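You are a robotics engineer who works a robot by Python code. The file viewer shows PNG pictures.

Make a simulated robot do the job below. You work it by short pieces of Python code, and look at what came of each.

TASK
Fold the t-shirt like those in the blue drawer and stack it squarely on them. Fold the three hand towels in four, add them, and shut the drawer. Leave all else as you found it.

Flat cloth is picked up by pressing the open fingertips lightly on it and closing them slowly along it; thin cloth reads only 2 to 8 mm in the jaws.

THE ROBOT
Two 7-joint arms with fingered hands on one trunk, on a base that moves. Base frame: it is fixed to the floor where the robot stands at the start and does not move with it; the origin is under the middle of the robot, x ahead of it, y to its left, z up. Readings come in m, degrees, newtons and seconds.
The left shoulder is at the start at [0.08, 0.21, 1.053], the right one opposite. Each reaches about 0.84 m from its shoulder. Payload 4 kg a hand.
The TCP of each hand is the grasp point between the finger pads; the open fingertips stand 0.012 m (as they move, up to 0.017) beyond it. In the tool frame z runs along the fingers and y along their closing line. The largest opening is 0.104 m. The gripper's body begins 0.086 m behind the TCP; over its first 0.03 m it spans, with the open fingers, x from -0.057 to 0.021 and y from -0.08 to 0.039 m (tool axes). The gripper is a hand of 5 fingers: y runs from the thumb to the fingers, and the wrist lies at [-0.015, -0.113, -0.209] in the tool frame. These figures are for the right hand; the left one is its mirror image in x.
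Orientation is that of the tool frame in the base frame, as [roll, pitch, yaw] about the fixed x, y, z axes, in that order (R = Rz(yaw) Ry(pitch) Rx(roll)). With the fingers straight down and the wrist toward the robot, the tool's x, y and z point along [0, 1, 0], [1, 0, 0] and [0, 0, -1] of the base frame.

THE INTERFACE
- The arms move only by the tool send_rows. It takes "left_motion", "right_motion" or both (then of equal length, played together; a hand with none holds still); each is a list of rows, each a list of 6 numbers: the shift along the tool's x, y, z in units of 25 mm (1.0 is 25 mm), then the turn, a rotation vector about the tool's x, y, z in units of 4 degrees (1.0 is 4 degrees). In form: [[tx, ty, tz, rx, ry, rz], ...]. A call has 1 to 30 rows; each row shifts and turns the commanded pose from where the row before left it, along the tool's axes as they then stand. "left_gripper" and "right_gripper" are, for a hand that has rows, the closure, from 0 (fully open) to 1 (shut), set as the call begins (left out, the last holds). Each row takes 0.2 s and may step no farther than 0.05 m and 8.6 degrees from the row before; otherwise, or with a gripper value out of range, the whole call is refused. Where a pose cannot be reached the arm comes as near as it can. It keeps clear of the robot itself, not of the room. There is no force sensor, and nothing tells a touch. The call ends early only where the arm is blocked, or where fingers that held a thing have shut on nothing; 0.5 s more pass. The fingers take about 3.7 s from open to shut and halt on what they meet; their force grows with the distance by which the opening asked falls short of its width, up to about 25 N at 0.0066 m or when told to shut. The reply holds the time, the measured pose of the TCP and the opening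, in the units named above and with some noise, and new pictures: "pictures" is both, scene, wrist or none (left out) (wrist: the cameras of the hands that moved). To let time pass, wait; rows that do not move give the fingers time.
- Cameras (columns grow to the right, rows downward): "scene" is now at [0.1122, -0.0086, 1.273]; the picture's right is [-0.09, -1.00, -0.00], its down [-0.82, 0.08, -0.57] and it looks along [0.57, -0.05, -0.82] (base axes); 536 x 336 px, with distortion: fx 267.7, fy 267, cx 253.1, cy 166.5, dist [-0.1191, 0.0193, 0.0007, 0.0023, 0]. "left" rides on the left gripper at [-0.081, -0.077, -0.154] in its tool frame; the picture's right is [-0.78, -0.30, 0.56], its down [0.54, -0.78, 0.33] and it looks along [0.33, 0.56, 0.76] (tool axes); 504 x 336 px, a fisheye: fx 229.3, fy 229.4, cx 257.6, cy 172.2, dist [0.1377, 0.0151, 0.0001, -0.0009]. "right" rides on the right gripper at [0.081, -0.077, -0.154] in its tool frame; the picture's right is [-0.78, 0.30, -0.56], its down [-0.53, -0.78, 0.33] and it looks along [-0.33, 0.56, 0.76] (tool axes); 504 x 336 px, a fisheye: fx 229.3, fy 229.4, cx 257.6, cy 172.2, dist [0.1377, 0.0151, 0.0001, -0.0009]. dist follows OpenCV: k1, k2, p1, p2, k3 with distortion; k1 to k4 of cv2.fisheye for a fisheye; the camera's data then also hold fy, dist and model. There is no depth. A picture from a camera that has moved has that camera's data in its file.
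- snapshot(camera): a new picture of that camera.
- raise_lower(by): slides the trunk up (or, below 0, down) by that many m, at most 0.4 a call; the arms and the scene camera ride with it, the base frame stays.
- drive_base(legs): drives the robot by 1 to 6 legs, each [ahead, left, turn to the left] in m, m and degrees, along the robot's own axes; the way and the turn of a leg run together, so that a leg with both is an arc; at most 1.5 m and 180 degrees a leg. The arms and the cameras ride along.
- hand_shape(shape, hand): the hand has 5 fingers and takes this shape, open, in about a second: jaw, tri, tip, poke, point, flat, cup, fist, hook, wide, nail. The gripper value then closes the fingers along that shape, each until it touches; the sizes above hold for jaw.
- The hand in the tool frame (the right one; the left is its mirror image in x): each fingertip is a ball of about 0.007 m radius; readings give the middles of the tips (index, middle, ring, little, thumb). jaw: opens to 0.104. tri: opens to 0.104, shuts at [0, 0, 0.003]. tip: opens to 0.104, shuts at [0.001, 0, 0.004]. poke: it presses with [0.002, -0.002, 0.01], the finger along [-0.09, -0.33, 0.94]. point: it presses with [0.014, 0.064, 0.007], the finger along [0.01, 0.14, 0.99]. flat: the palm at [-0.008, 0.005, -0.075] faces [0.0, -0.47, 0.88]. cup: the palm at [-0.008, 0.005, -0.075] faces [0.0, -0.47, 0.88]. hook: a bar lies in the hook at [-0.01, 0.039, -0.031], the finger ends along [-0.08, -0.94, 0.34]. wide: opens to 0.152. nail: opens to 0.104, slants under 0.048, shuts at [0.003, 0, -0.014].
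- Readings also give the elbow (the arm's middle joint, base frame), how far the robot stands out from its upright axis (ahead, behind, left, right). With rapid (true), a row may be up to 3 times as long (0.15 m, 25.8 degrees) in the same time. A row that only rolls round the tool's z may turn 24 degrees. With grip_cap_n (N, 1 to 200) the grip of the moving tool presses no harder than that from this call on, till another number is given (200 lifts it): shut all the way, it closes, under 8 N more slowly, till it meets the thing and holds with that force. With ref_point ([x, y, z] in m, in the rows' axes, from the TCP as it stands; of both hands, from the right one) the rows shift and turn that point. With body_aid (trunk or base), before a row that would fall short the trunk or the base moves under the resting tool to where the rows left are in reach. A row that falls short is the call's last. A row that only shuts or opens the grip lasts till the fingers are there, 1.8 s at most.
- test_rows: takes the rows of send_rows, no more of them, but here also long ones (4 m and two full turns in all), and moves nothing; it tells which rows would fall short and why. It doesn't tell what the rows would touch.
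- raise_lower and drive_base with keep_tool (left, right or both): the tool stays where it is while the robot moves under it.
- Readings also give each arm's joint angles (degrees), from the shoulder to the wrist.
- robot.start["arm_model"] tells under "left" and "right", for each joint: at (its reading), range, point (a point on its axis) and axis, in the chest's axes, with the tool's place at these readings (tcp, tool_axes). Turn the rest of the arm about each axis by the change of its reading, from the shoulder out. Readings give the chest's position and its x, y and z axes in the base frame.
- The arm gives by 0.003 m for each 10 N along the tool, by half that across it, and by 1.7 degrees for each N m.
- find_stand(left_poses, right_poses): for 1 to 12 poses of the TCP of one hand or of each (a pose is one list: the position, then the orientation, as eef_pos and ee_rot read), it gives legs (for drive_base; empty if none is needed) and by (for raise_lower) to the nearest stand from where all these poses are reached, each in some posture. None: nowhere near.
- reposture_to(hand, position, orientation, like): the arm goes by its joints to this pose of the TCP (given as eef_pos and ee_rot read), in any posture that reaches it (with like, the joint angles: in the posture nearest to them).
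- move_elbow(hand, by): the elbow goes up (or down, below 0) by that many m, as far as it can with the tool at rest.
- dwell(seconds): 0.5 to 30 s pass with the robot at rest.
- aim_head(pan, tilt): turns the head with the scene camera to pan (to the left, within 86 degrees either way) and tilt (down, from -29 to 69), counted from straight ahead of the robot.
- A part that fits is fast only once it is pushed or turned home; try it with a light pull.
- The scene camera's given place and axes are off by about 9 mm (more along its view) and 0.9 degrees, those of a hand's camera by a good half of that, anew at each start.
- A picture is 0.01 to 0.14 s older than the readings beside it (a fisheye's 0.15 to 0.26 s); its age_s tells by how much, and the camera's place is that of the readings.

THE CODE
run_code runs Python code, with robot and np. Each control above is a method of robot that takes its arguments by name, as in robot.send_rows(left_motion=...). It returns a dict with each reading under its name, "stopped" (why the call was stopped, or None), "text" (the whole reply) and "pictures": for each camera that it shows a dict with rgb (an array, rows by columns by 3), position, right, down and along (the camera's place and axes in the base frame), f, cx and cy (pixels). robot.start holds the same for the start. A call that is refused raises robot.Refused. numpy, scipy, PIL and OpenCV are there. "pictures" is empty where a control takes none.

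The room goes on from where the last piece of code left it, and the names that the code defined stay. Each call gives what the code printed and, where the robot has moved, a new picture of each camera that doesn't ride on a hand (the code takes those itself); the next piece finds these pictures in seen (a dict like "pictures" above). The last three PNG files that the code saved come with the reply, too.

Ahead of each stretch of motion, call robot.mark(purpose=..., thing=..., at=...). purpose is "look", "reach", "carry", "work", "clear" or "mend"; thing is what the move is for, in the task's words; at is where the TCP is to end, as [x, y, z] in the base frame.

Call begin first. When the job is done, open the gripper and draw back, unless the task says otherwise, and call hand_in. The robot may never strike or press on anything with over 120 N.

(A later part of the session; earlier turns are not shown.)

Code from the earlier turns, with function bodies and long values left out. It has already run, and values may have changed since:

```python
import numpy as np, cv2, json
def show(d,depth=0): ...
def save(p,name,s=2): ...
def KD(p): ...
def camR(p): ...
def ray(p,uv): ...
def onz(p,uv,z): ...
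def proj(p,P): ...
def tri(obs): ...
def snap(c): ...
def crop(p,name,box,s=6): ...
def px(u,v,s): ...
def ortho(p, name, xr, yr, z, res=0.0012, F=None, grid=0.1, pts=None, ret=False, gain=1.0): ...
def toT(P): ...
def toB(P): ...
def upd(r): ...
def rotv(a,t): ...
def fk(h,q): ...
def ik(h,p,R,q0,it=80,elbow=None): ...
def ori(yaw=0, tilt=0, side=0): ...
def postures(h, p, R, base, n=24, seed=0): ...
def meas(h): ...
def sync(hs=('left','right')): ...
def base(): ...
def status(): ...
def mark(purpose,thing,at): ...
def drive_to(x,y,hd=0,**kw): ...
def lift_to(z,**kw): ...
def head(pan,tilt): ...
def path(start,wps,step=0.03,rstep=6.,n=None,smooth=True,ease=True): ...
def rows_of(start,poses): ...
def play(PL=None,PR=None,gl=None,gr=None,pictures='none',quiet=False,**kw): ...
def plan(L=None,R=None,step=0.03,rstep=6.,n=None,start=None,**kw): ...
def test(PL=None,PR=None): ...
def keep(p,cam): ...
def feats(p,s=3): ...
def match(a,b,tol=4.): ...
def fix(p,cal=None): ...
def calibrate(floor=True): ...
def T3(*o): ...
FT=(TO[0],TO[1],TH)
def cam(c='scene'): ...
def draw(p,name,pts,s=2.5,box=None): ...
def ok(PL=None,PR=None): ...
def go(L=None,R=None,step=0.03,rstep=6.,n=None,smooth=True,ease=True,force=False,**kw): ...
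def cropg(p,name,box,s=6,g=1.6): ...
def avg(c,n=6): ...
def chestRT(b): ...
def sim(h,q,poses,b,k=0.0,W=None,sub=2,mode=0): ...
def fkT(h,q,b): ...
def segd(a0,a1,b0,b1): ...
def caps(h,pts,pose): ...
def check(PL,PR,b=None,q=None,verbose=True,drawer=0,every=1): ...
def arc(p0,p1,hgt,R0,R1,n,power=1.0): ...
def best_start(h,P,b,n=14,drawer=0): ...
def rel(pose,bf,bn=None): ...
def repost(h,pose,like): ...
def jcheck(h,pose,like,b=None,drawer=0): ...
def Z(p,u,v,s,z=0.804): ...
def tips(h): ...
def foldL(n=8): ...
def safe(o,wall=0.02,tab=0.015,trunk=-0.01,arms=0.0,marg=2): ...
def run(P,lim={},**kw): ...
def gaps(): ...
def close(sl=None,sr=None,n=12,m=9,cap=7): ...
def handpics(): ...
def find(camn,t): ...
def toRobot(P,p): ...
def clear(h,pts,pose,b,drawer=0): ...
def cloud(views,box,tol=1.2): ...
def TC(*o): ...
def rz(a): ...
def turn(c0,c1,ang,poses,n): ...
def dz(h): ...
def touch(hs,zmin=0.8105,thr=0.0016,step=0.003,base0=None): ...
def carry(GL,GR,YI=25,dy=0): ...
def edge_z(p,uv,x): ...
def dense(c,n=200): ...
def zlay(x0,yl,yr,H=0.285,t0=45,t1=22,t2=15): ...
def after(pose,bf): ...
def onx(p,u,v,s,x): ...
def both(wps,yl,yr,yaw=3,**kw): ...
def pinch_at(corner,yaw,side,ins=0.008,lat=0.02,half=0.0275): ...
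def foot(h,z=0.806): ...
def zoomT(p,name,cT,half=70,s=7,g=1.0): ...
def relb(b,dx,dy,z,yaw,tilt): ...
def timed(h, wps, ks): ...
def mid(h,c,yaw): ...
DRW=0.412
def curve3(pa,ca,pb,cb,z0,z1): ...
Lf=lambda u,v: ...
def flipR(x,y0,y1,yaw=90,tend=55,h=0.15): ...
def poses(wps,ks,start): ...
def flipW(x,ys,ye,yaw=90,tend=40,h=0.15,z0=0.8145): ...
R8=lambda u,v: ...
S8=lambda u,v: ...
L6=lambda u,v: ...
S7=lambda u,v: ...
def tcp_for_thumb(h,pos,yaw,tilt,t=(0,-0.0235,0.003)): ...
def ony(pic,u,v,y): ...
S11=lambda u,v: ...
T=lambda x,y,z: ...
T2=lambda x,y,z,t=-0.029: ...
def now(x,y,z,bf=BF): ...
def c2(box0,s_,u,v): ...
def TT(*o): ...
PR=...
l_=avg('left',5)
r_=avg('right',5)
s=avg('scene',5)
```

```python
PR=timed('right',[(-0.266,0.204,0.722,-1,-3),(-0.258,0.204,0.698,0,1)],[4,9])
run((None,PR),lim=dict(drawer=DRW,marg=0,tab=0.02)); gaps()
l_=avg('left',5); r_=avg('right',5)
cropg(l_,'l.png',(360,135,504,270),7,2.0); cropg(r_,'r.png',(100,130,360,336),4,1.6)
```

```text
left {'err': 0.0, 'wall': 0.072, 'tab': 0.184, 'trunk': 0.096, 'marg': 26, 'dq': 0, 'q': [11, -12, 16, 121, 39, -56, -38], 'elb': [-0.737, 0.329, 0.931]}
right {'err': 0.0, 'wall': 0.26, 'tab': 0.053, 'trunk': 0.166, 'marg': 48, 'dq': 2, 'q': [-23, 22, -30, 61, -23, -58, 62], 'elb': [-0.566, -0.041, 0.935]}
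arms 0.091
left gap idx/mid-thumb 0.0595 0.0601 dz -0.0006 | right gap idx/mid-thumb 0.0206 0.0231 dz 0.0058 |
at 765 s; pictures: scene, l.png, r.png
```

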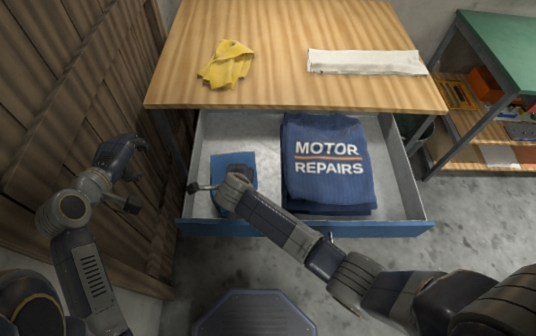

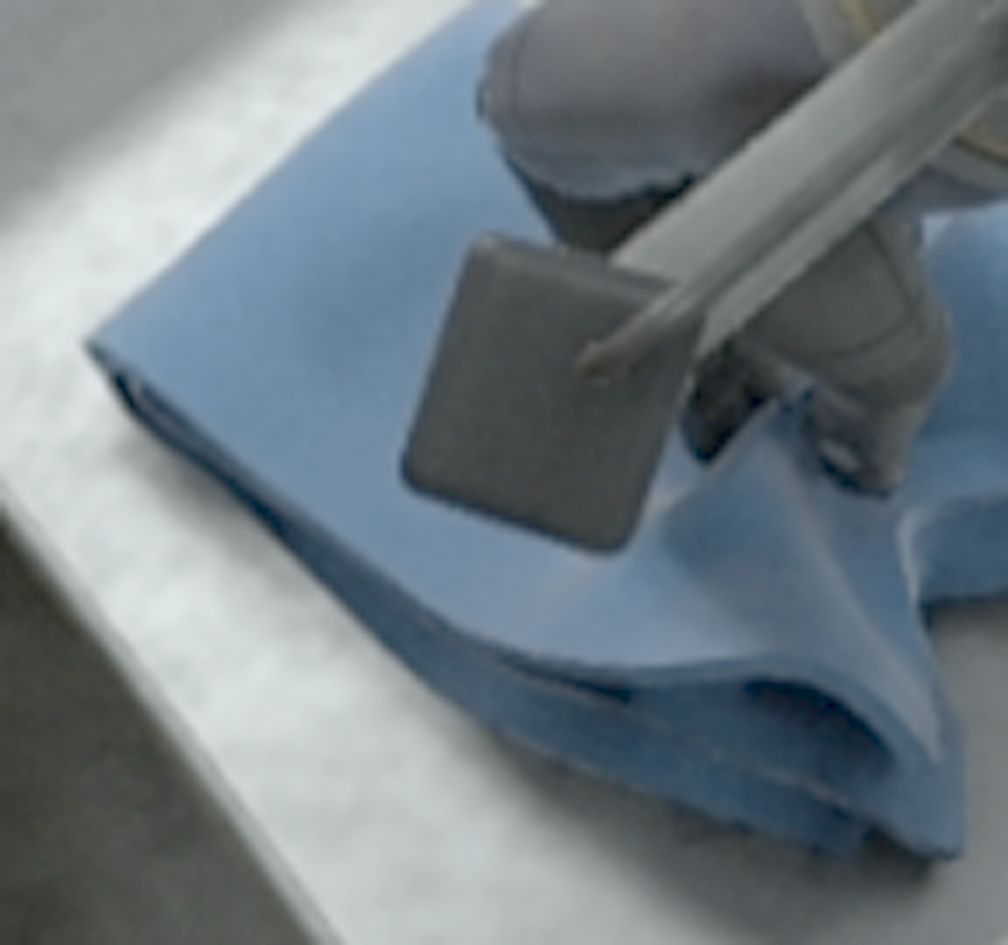

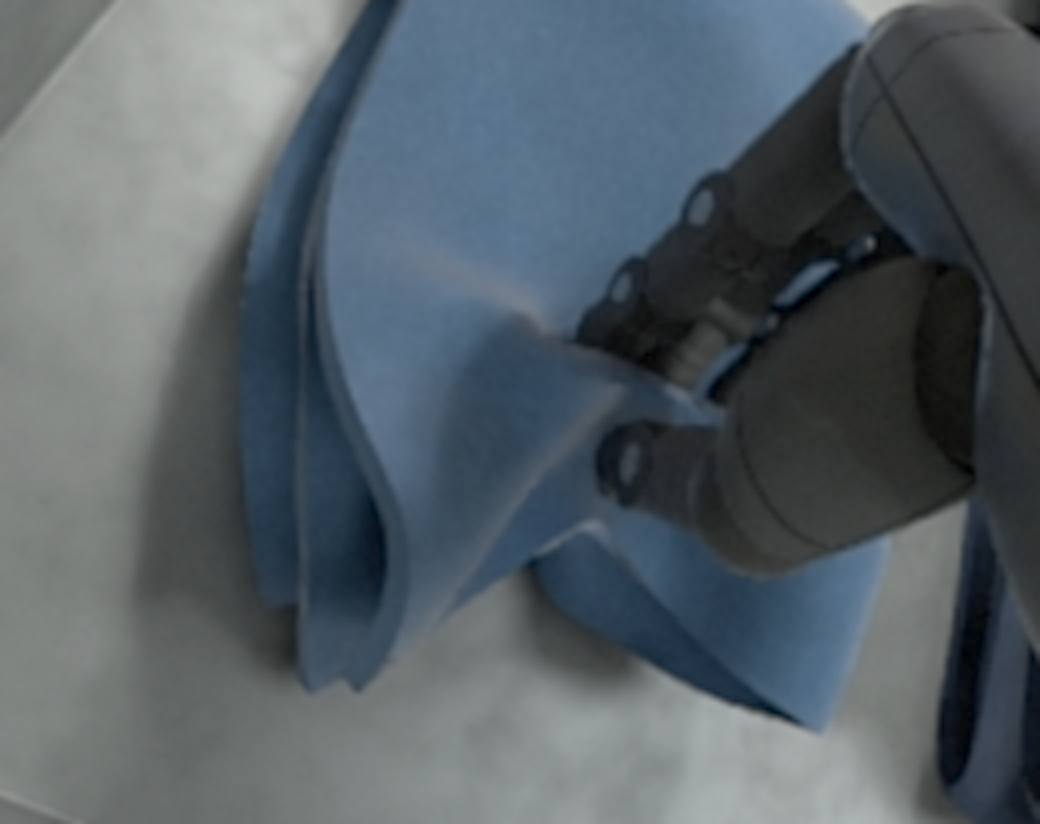

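```python
mark('clear','blue hand towel',(-0.275,0.204,0.76))
PR=timed('right',[(-0.260,0.204,0.7005,0,1),(-0.276,0.204,0.6995,0,2)],[2,9])
play(None,PR,gr=0.48); gaps()
l_=avg('left',5); r_=avg('right',5)
cropg(l_,'l.png',(360,135,504,270),7,2.0); cropg(r_,'r.png',(100,130,360,336),4,1.6)
```

```text
left gap idx/mid-thumb 0.0595 0.0601 dz -0.0008 | right gap idx/mid-thumb 0.0497 0.0526 dz 0.001 |
at 767 s; pictures: scene, l.png, r.png
```

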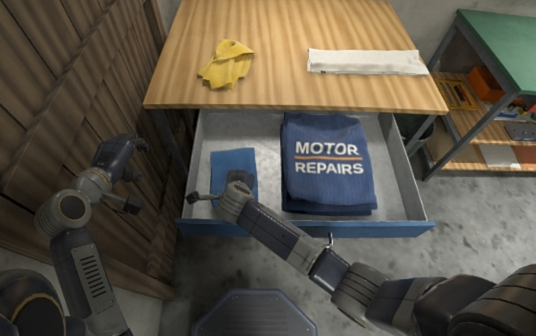

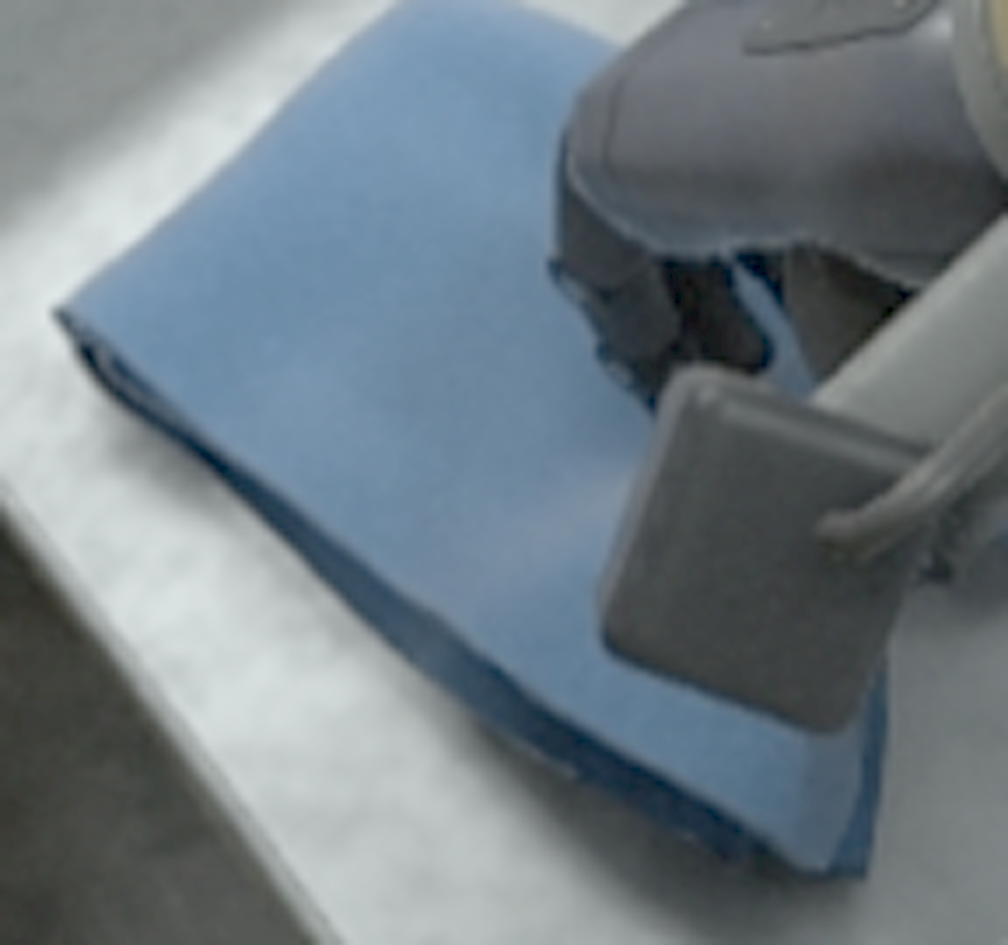

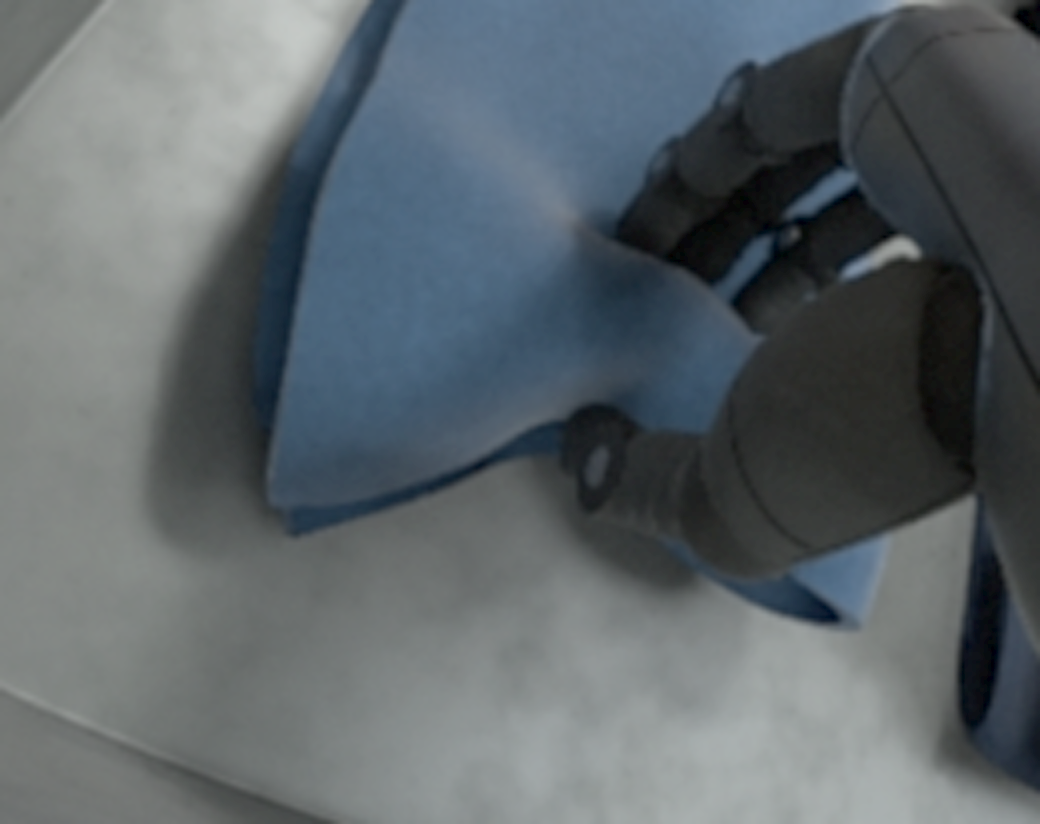

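```python
mark('clear','blue hand towel',(-0.25,0.05,0.86))
PR=timed('right',[(-0.272,0.203,0.74,0,3),(-0.26,0.16,0.82,2,6),(-0.25,0.05,0.86,5,10)],[3,7,12])
run((None,PR),lim=dict(drawer=DRW,marg=0,tab=0.02))
l_=avg('left',5); r_=avg('right',5); s=avg('scene',6)
cropg(l_,'l.png',(350,125,504,275),6.5,2.0); save(r_,'r.png',2); ortho(s,'o.png',(-0.42,0.0),(0.03,0.38),0.69,F=FT,res=0.0005,grid=0.05,gain=1.4)
```

```text
left {'err': 0.0, 'wall': 0.072, 'tab': 0.184, 'trunk': 0.096, 'marg': 26, 'dq': 0, 'q': [11, -12, 16, 121, 39, -56, -38], 'elb': [-0.737, 0.329, 0.931]}
right {'err': 0.0, 'wall': 0.261, 'tab': 0.051, 'trunk': 0.146, 'marg': 40, 'dq': 7, 'q': [-1, 5, -19, 107, -11, -66, 16], 'elb': [-0.651, -0.076, 0.92]}
arms 0.096
at 770 s; pictures: scene, l.png, r.png, o.png
```

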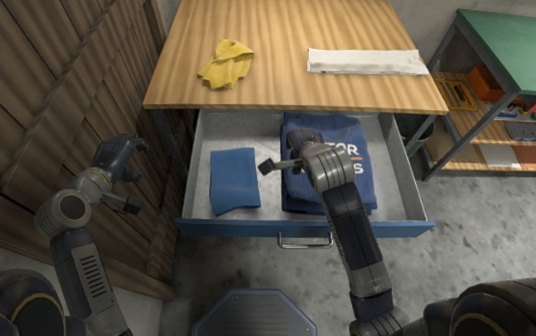

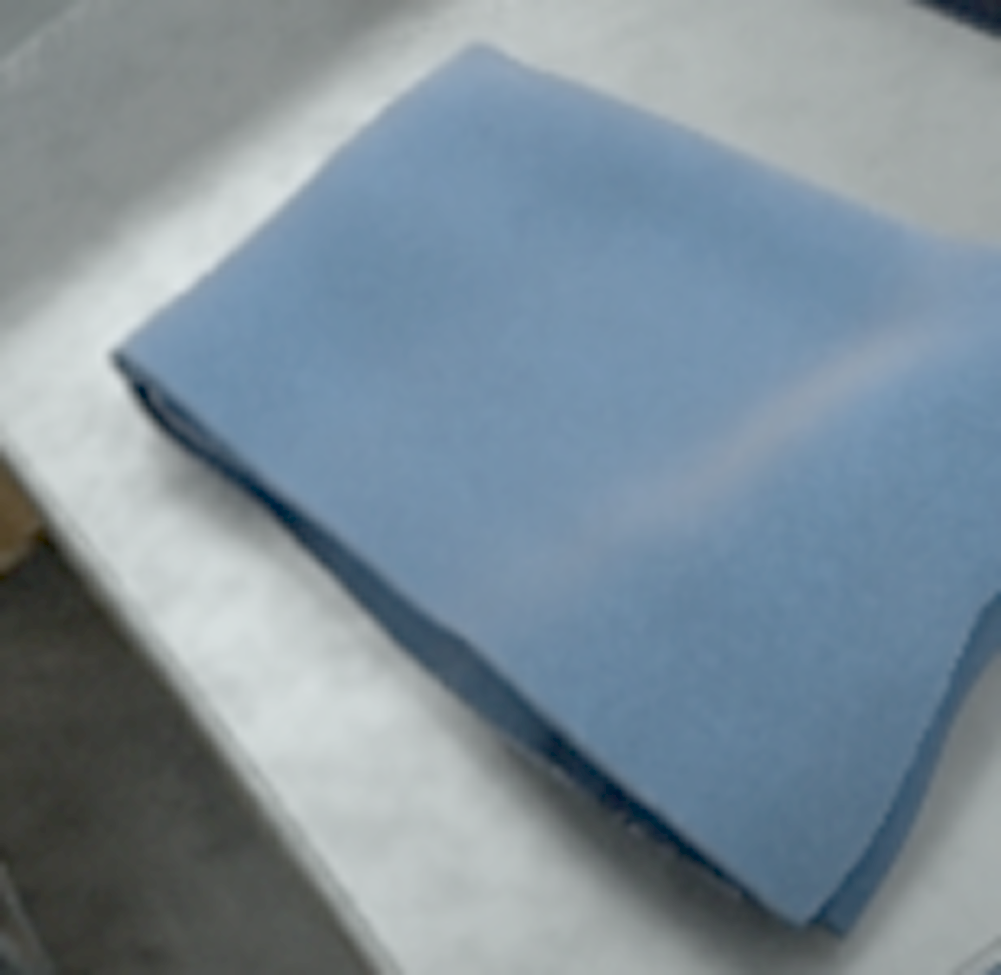

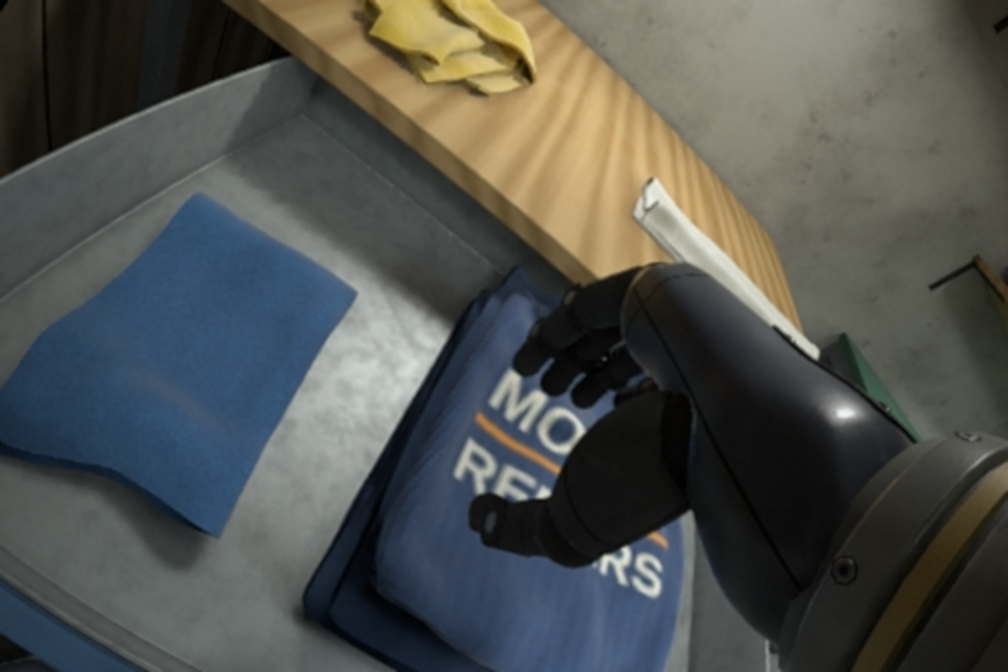

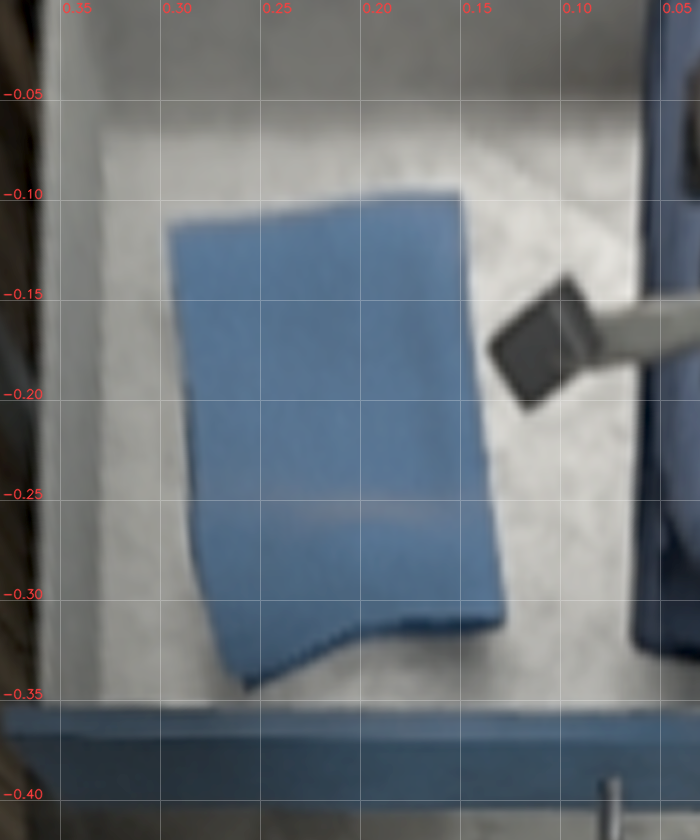

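```python
def so(x,y,z=0.69): return proj(s,toB([x,y,z]))
print('near right',TT((s,so(-0.313,0.128)),(r_,(110,268.5))))
print('far right',TT((s,so(-0.096,0.150)),(r_,(178.5,146.5)),(l_,c2((350,125),6.5,480,45))))
print('far left',TT((s,so(-0.112,0.296)),(r_,(98.5,97)),(l_,c2((350,125),6.5,113,357))))
print('near left',TT((s,so(-0.345,0.258)),(l_,c2((350,125),6.5,840,937))))
cropg(r_,'r.png',(0,80,200,300),4.5,2.0); cropg(s,'s.png',(195,135,275,225),10,1.8)
```

```text
near right (array([-0.312,  0.126,  0.688]), array([[ 0.5,  0.1],
       [-1.1, -0.8]]))
far right (array([-0.107,  0.149,  0.703]), array([[ 0.4,  0.5],
       [-0.6,  0.5],
       [-1.4, -0.7]]))
far left (array([-0.13 ,  0.292,  0.712]), array([[-0.1,  0.6],
       [ 0.7, -0. ],
       [-0.6, -0.5]]))
near left (array([-0.344,  0.259,  0.687]), array([[-0. ,  0.2],
       [-0.3, -0.5]]))
at 770 s; pictures: r.png, s.png
```

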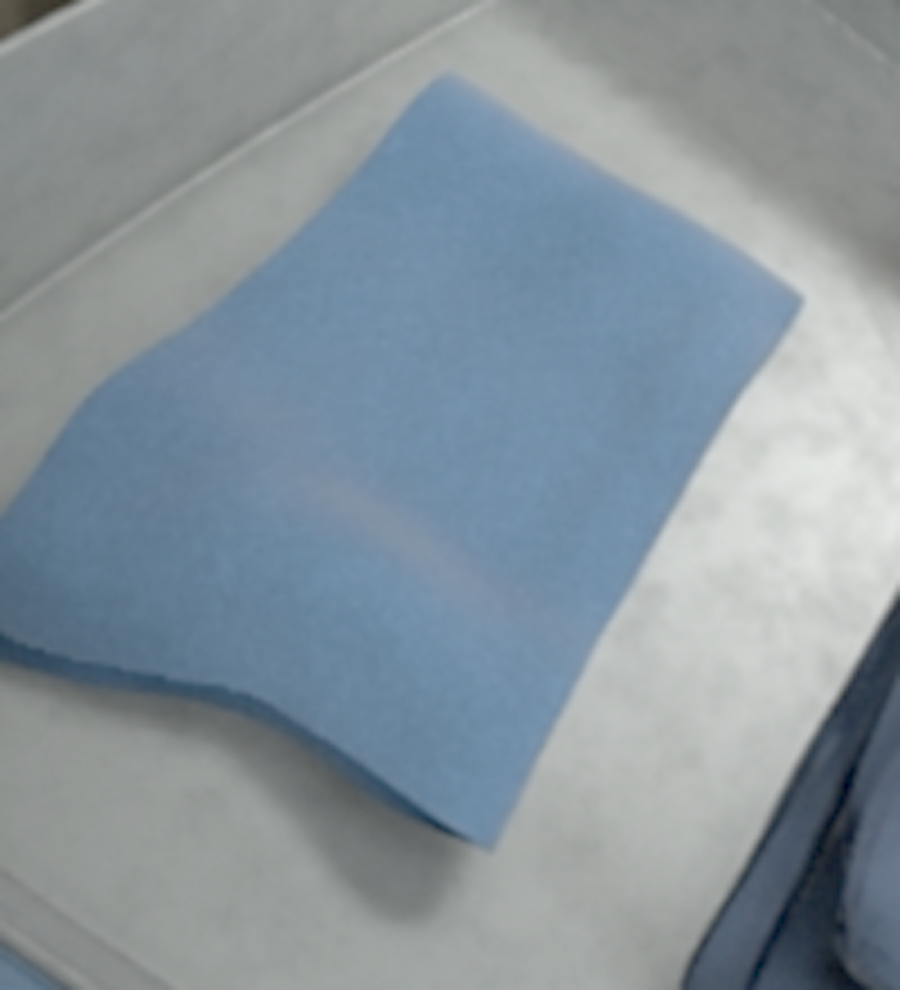

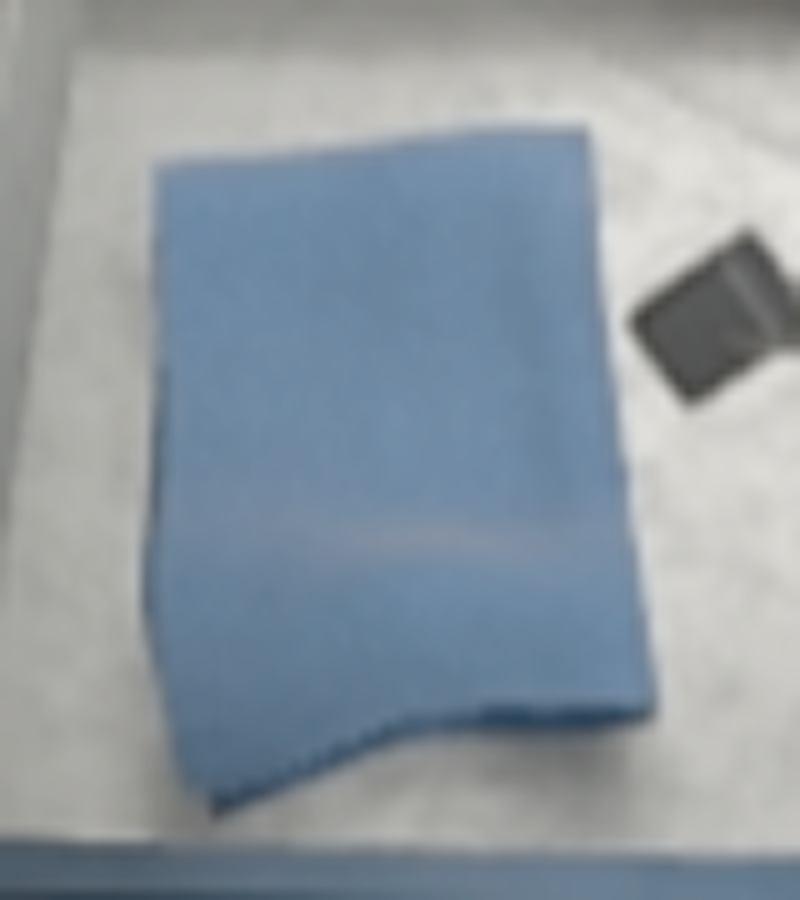

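```python
ortho(s,'o.png',(0.05,0.40),(-0.56,0.04),0.808,F=FT,res=0.0006,grid=0.05,gain=1.0)
cropg(r_,'r.png',(305,80,420,190),8,1.0); cropg(l_,'l.png',(360,0,440,40),11,1.0)
```

```text
at 770 s; pictures: o.png, r.png, l.png
```

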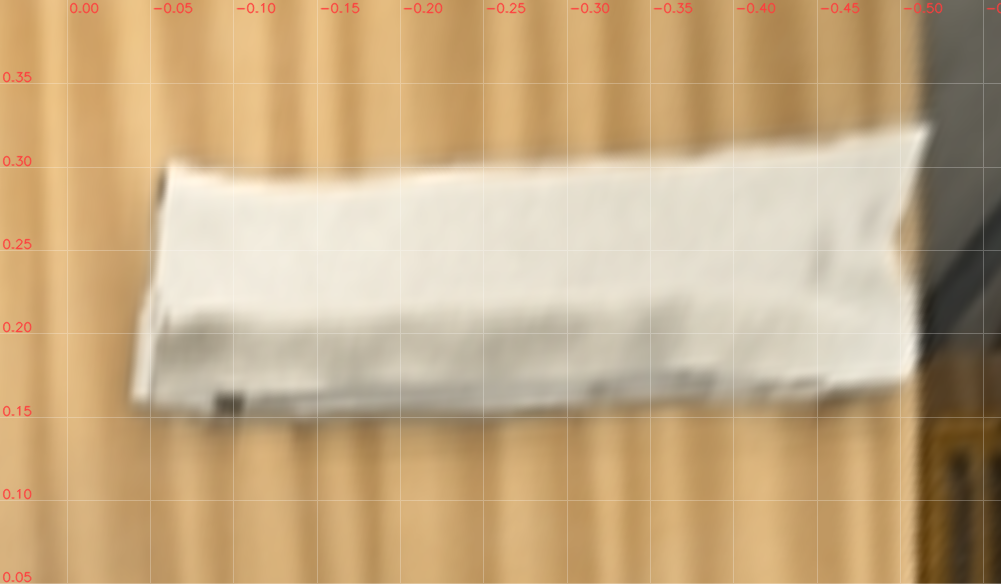

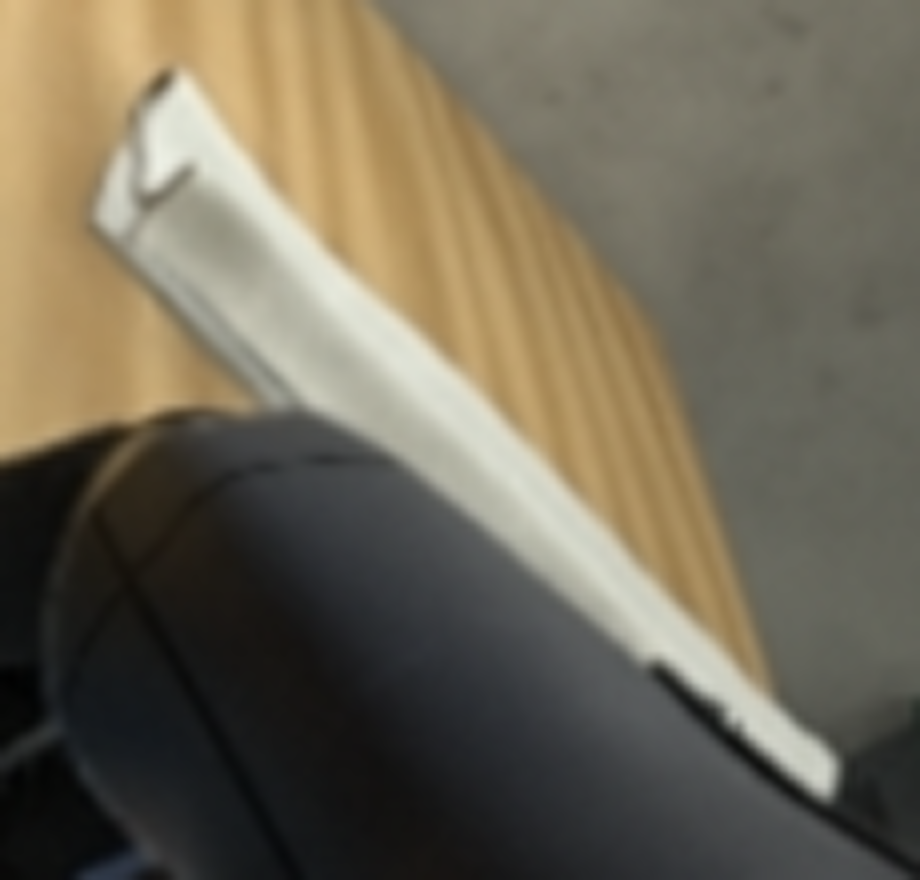

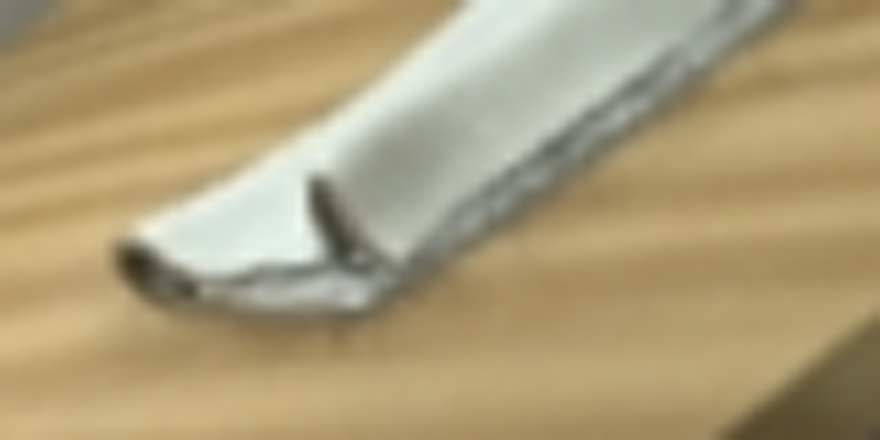

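```python
BF=np.array([-0.40,-0.215,0,1.33])
mark('reach','white hand towel',(0.255,-0.14,0.87))
lift_to(1.33)
pl=now(0.245,-0.14,0.885,BF); pr=now(0.26,-0.41,0.885,BF); print(pl,pr)
PL=timed('left',[(*pl,-10,4)],[12]); PR=timed('right',[(*pr,3,4)],[12])
o=check(PL,PR,drawer=DRW); print(ok(PL,PR))
q={h:o[h]['q'] for h in('left','right')}
DL=poses([(0.255,-0.14,0.8165,-10,2),(0.04,-0.115,0.8165,-10,2)],[4,16],[0.245,-0.14,0.885,-10,4]); DR=poses([(0.272,-0.41,0.8172,3,2),(0.04,-0.385,0.8172,3,2)],[4,16],[0.26,-0.41,0.885,3,4])
o2=check(DL,DR,b=BF,q=q,drawer=DRW)
```

```text
(np.float64(-0.09003709468036403), np.float64(0.21464277874420828), np.float64(0.8845999999999998)) (np.float64(-0.07503709468036401), np.float64(-0.05535722125579168), np.float64(0.8845999999999998))
left {'err': 0.0, 'wall': 0.088, 'tab': 0.156, 'trunk': 0.109, 'marg': 29, 'dq': 9, 'q': [-11, 35, -2, 54, -2, -48, 4], 'elb': [-0.506, 0.321, 1.072]}
right {'err': 0.0, 'wall': 0.432, 'tab': 0.149, 'trunk': 0.153, 'marg': 44, 'dq': 6, 'q': [9, 35, -16, 54, 8, -47, 1], 'elb': [-0.502, -0.099, 1.075]}
arms 0.083
True
left {'err': 0.0, 'wall': 0.462, 'tab': 0.054, 'trunk': 0.144, 'marg': 31, 'dq': 7, 'q': [-13, -5, -4, 88, -6, -45, 9], 'elb': [-0.364, 0.007, 1.033]}
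right {'err': 0.0, 'wall': 0.447, 'tab': 0.054, 'trunk': 0.118, 'marg': 30, 'dq': 7, 'q': [13, -8, -15, 91, -1, -45, -1], 'elb': [-0.38, -0.416, 1.035]}
arms 0.08
at 772 s; pictures: scene
```

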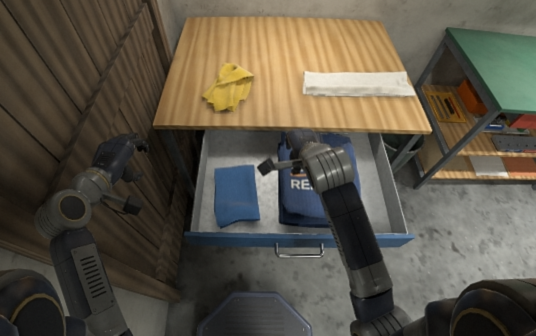

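```python
run((PL,PR),lim=dict(drawer=DRW,marg=0),gl=0.78,gr=0.78)
drive_to(-0.40,-0.215,0); status()
s=avg('scene',5); l_=avg('left',4); r_=avg('right',4)
ortho(s,'o.png',(-0.05,0.40),(-0.58,0.06),0.808,F=FT,res=0.0007,grid=0.05); save(l_,'l.png',2); save(r_,'r.png',2)
```

```text
left {'err': 0.0, 'wall': 0.088, 'tab': 0.156, 'trunk': 0.109, 'marg': 29, 'dq': 9, 'q': [-11, 35, -2, 54, -2, -48, 4], 'elb': [-0.506, 0.321, 1.072]}
right {'err': 0.0, 'wall': 0.432, 'tab': 0.149, 'trunk': 0.153, 'marg': 44, 'dq': 6, 'q': [9, 35, -16, 54, 8, -47, 1], 'elb': [-0.502, -0.099, 1.075]}
arms 0.083
t 778.8 base [-0.405 -0.227 -0.3    1.33 ] stands [0.72, 0.27, 0.28, 0.29]
left [ 0.2448 -0.1534  0.884 ] z [ 0.07 -0.01 -1.  ] y [ 0.98 -0.18  0.07] w 0.0221 err [0. 0. 0.] q [-11, 34, -3, 55, -1, -48, 4] elb [-0.17 -0.04  1.07]
right [ 0.2583 -0.4227  0.8857] z [ 0.06 -0.   -1.  ] y [1.   0.05 0.06] w 0.0224 err [0. 0. 0.] q [9, 35, -15, 55, 8, -48, 1] elb [-0.17 -0.46  1.07]
at 779 s; pictures: scene, o.png, l.png, r.png
```

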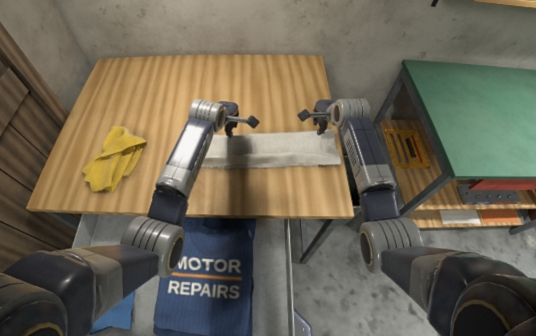

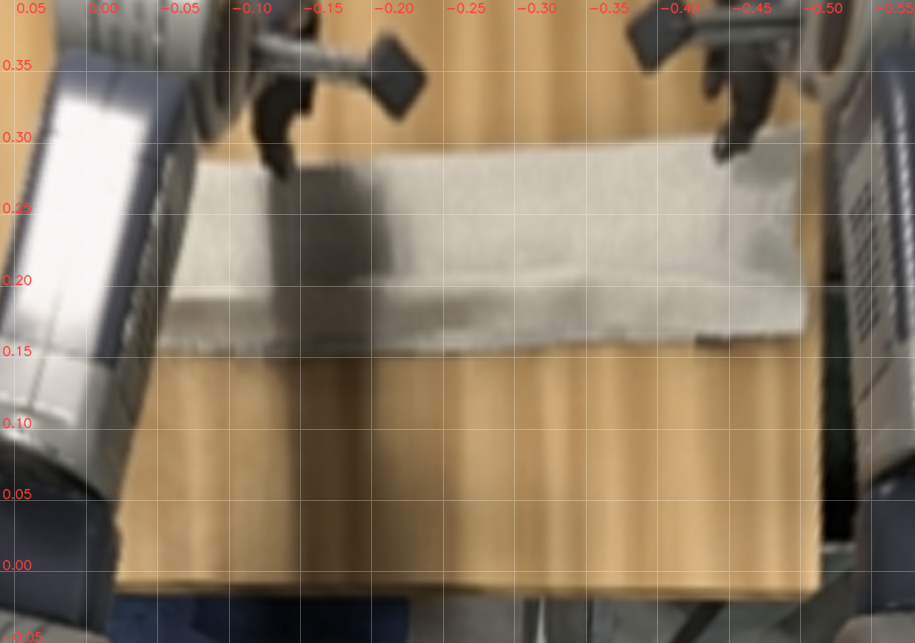

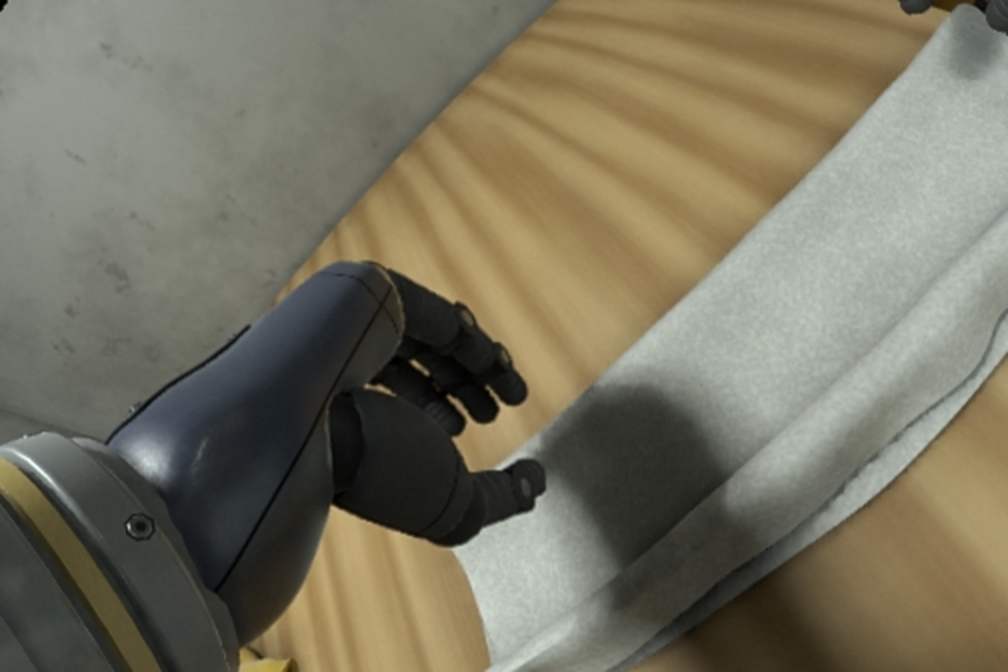

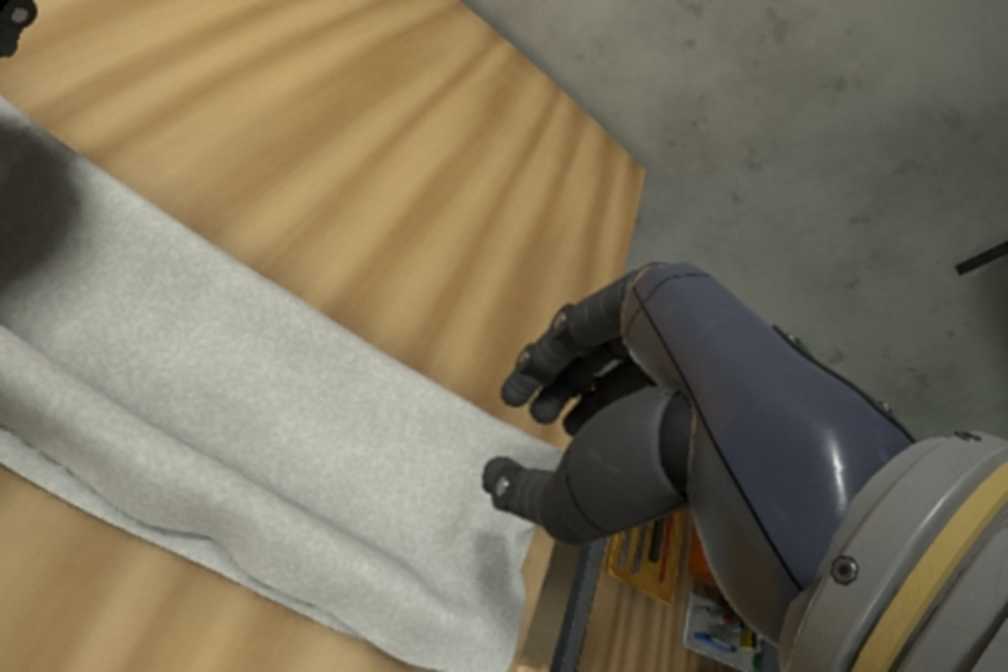

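```python
mark('work','white hand towel',(0.04,-0.115,0.817))
PL=timed('left',[(0.25,-0.145,0.83,-8,2),(0.25,-0.145,0.8165,-8,2)],[4,7]); PR=timed('right',[(0.264,-0.412,0.83,3,2),(0.264,-0.412,0.8172,3,2)],[4,7])
run((PL,PR),lim=dict(drawer=DRW,marg=0)); gaps()
PL=timed('left',[(0.13,-0.128,0.8165,-9,2)],[10]); PR=timed('right',[(0.135,-0.395,0.8172,2,2)],[10])
run((PL,PR),lim=dict(drawer=DRW,marg=0)); gaps()
s=avg('scene',4); l_=avg('left',3); r_=avg('right',3)
ortho(s,'o.png',(-0.1,0.35),(-0.58,0.06),0.808,F=FT,res=0.0007,grid=0.05); save(l_,'l.png',2); save(r_,'r.png',2)
```

```text
left {'err': 0.0, 'wall': 0.468, 'tab': 0.054, 'trunk': 0.184, 'marg': 33, 'dq': 7, 'q': [-11, 39, -2, 35, -4, -35, 7], 'elb': [-0.154, -0.05, 1.085]}
right {'err': 0.0, 'wall': 0.455, 'tab': 0.054, 'trunk': 0.204, 'marg': 31, 'dq': 8, 'q': [4, 41, -15, 33, 9, -34, 1], 'elb': [-0.148, -0.456, 1.09]}
arms 0.075
left gap idx/mid-thumb 0.0396 0.0398 dz 0.0012 | right gap idx/mid-thumb 0.0364 0.0379 dz 0.0021 | 
left {'err': 0.0, 'wall': 0.48, 'tab': 0.054, 'trunk': 0.162, 'marg': 38, 'dq': 5, 'q': [-11, 13, -3, 71, -3, -45, 6], 'elb': [-0.279, -0.025, 1.033]}
right {'err': 0.0, 'wall': 0.468, 'tab': 0.054, 'trunk': 0.168, 'marg': 37, 'dq': 5, 'q': [8, 12, -15, 72, 0, -45, 6], 'elb': [-0.284, -0.448, 1.033]}
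arms 0.075
left gap idx/mid-thumb 0.0285 0.0275 dz 0.0008 | right gap idx/mid-thumb 0.0382 0.0392 dz 0.0015 |
at 783 s; pictures: scene, o.png, l.png, r.png
```

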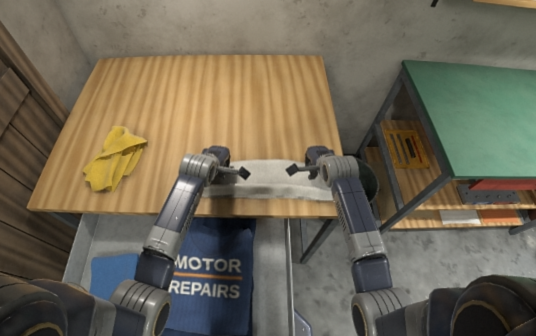

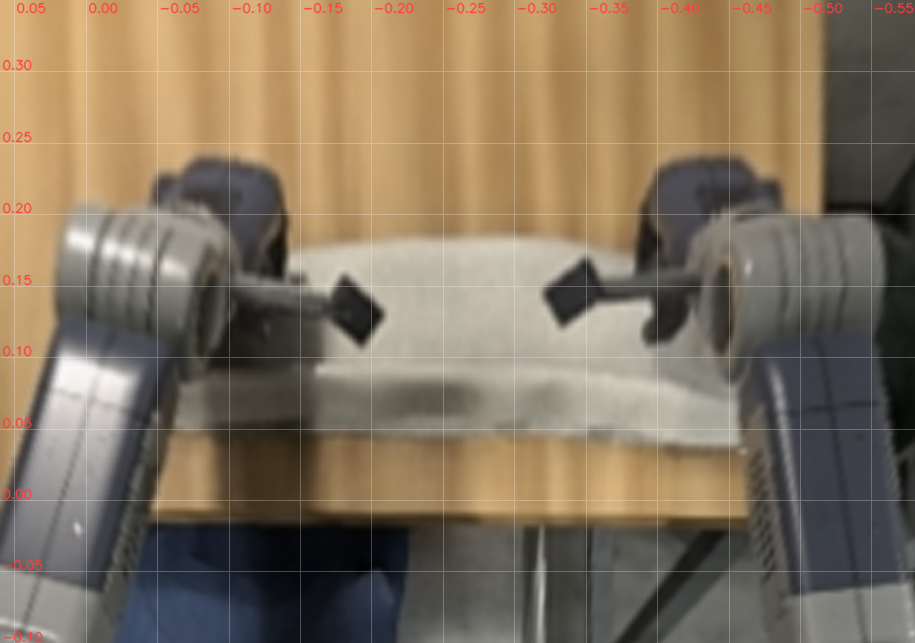

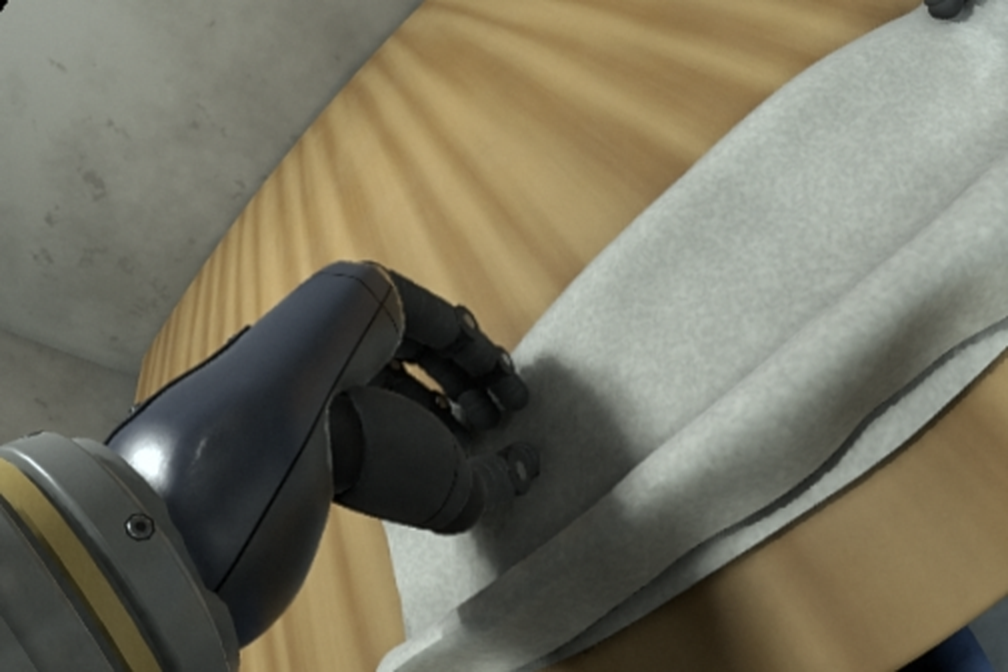

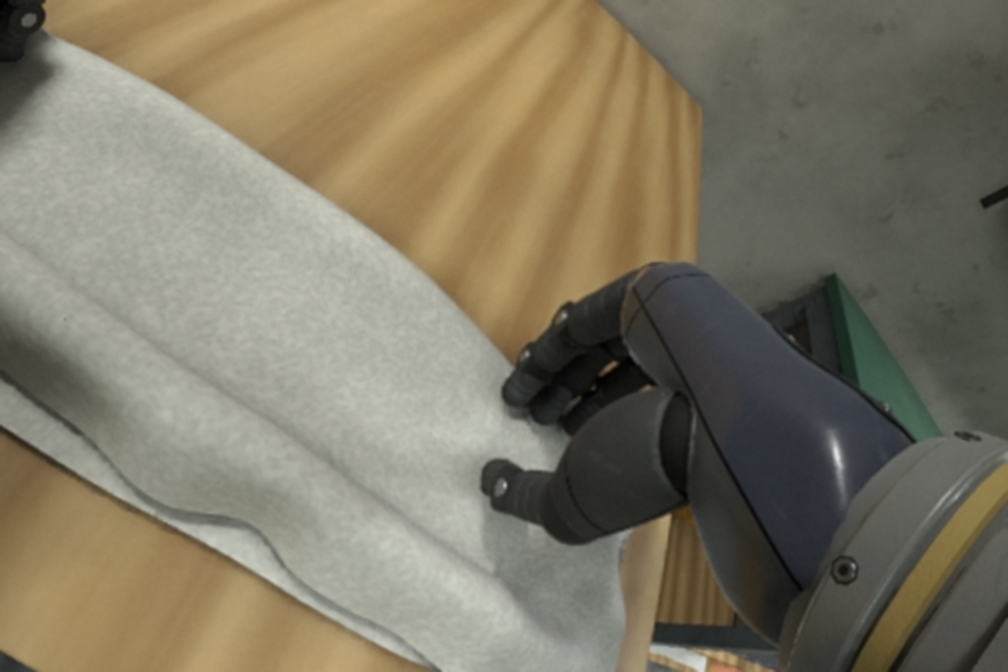

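```python
PL=timed('left',[(0.024,-0.113,0.8165,-9,2)],[10]); PR=timed('right',[(0.026,-0.387,0.8172,2,2)],[10])
run((PL,PR),lim=dict(drawer=DRW,marg=0)); gaps()
s=avg('scene',4); l_=avg('left',3); r_=avg('right',3)
ortho(s,'o.png',(-0.15,0.25),(-0.58,0.06),0.808,F=FT,res=0.0007,grid=0.05); save(l_,'l.png',2); save(r_,'r.png',2)
```

```text
left {'err': 0.0, 'wall': 0.516, 'tab': 0.054, 'trunk': 0.136, 'marg': 56, 'dq': 2, 'q': [-11, -8, -3, 91, -5, -45, 8], 'elb': [-0.384, -0.004, 1.035]}
right {'err': 0.0, 'wall': 0.595, 'tab': 0.054, 'trunk': 0.115, 'marg': 55, 'dq': 2, 'q': [9, -9, -14, 92, -5, -45, 4], 'elb': [-0.393, -0.431, 1.037]}
arms 0.075
left gap idx/mid-thumb 0.0277 0.0269 dz 0.001 | right gap idx/mid-thumb 0.0386 0.0392 dz 0.0013 |
at 787 s; pictures: scene, o.png, l.png, r.png
```

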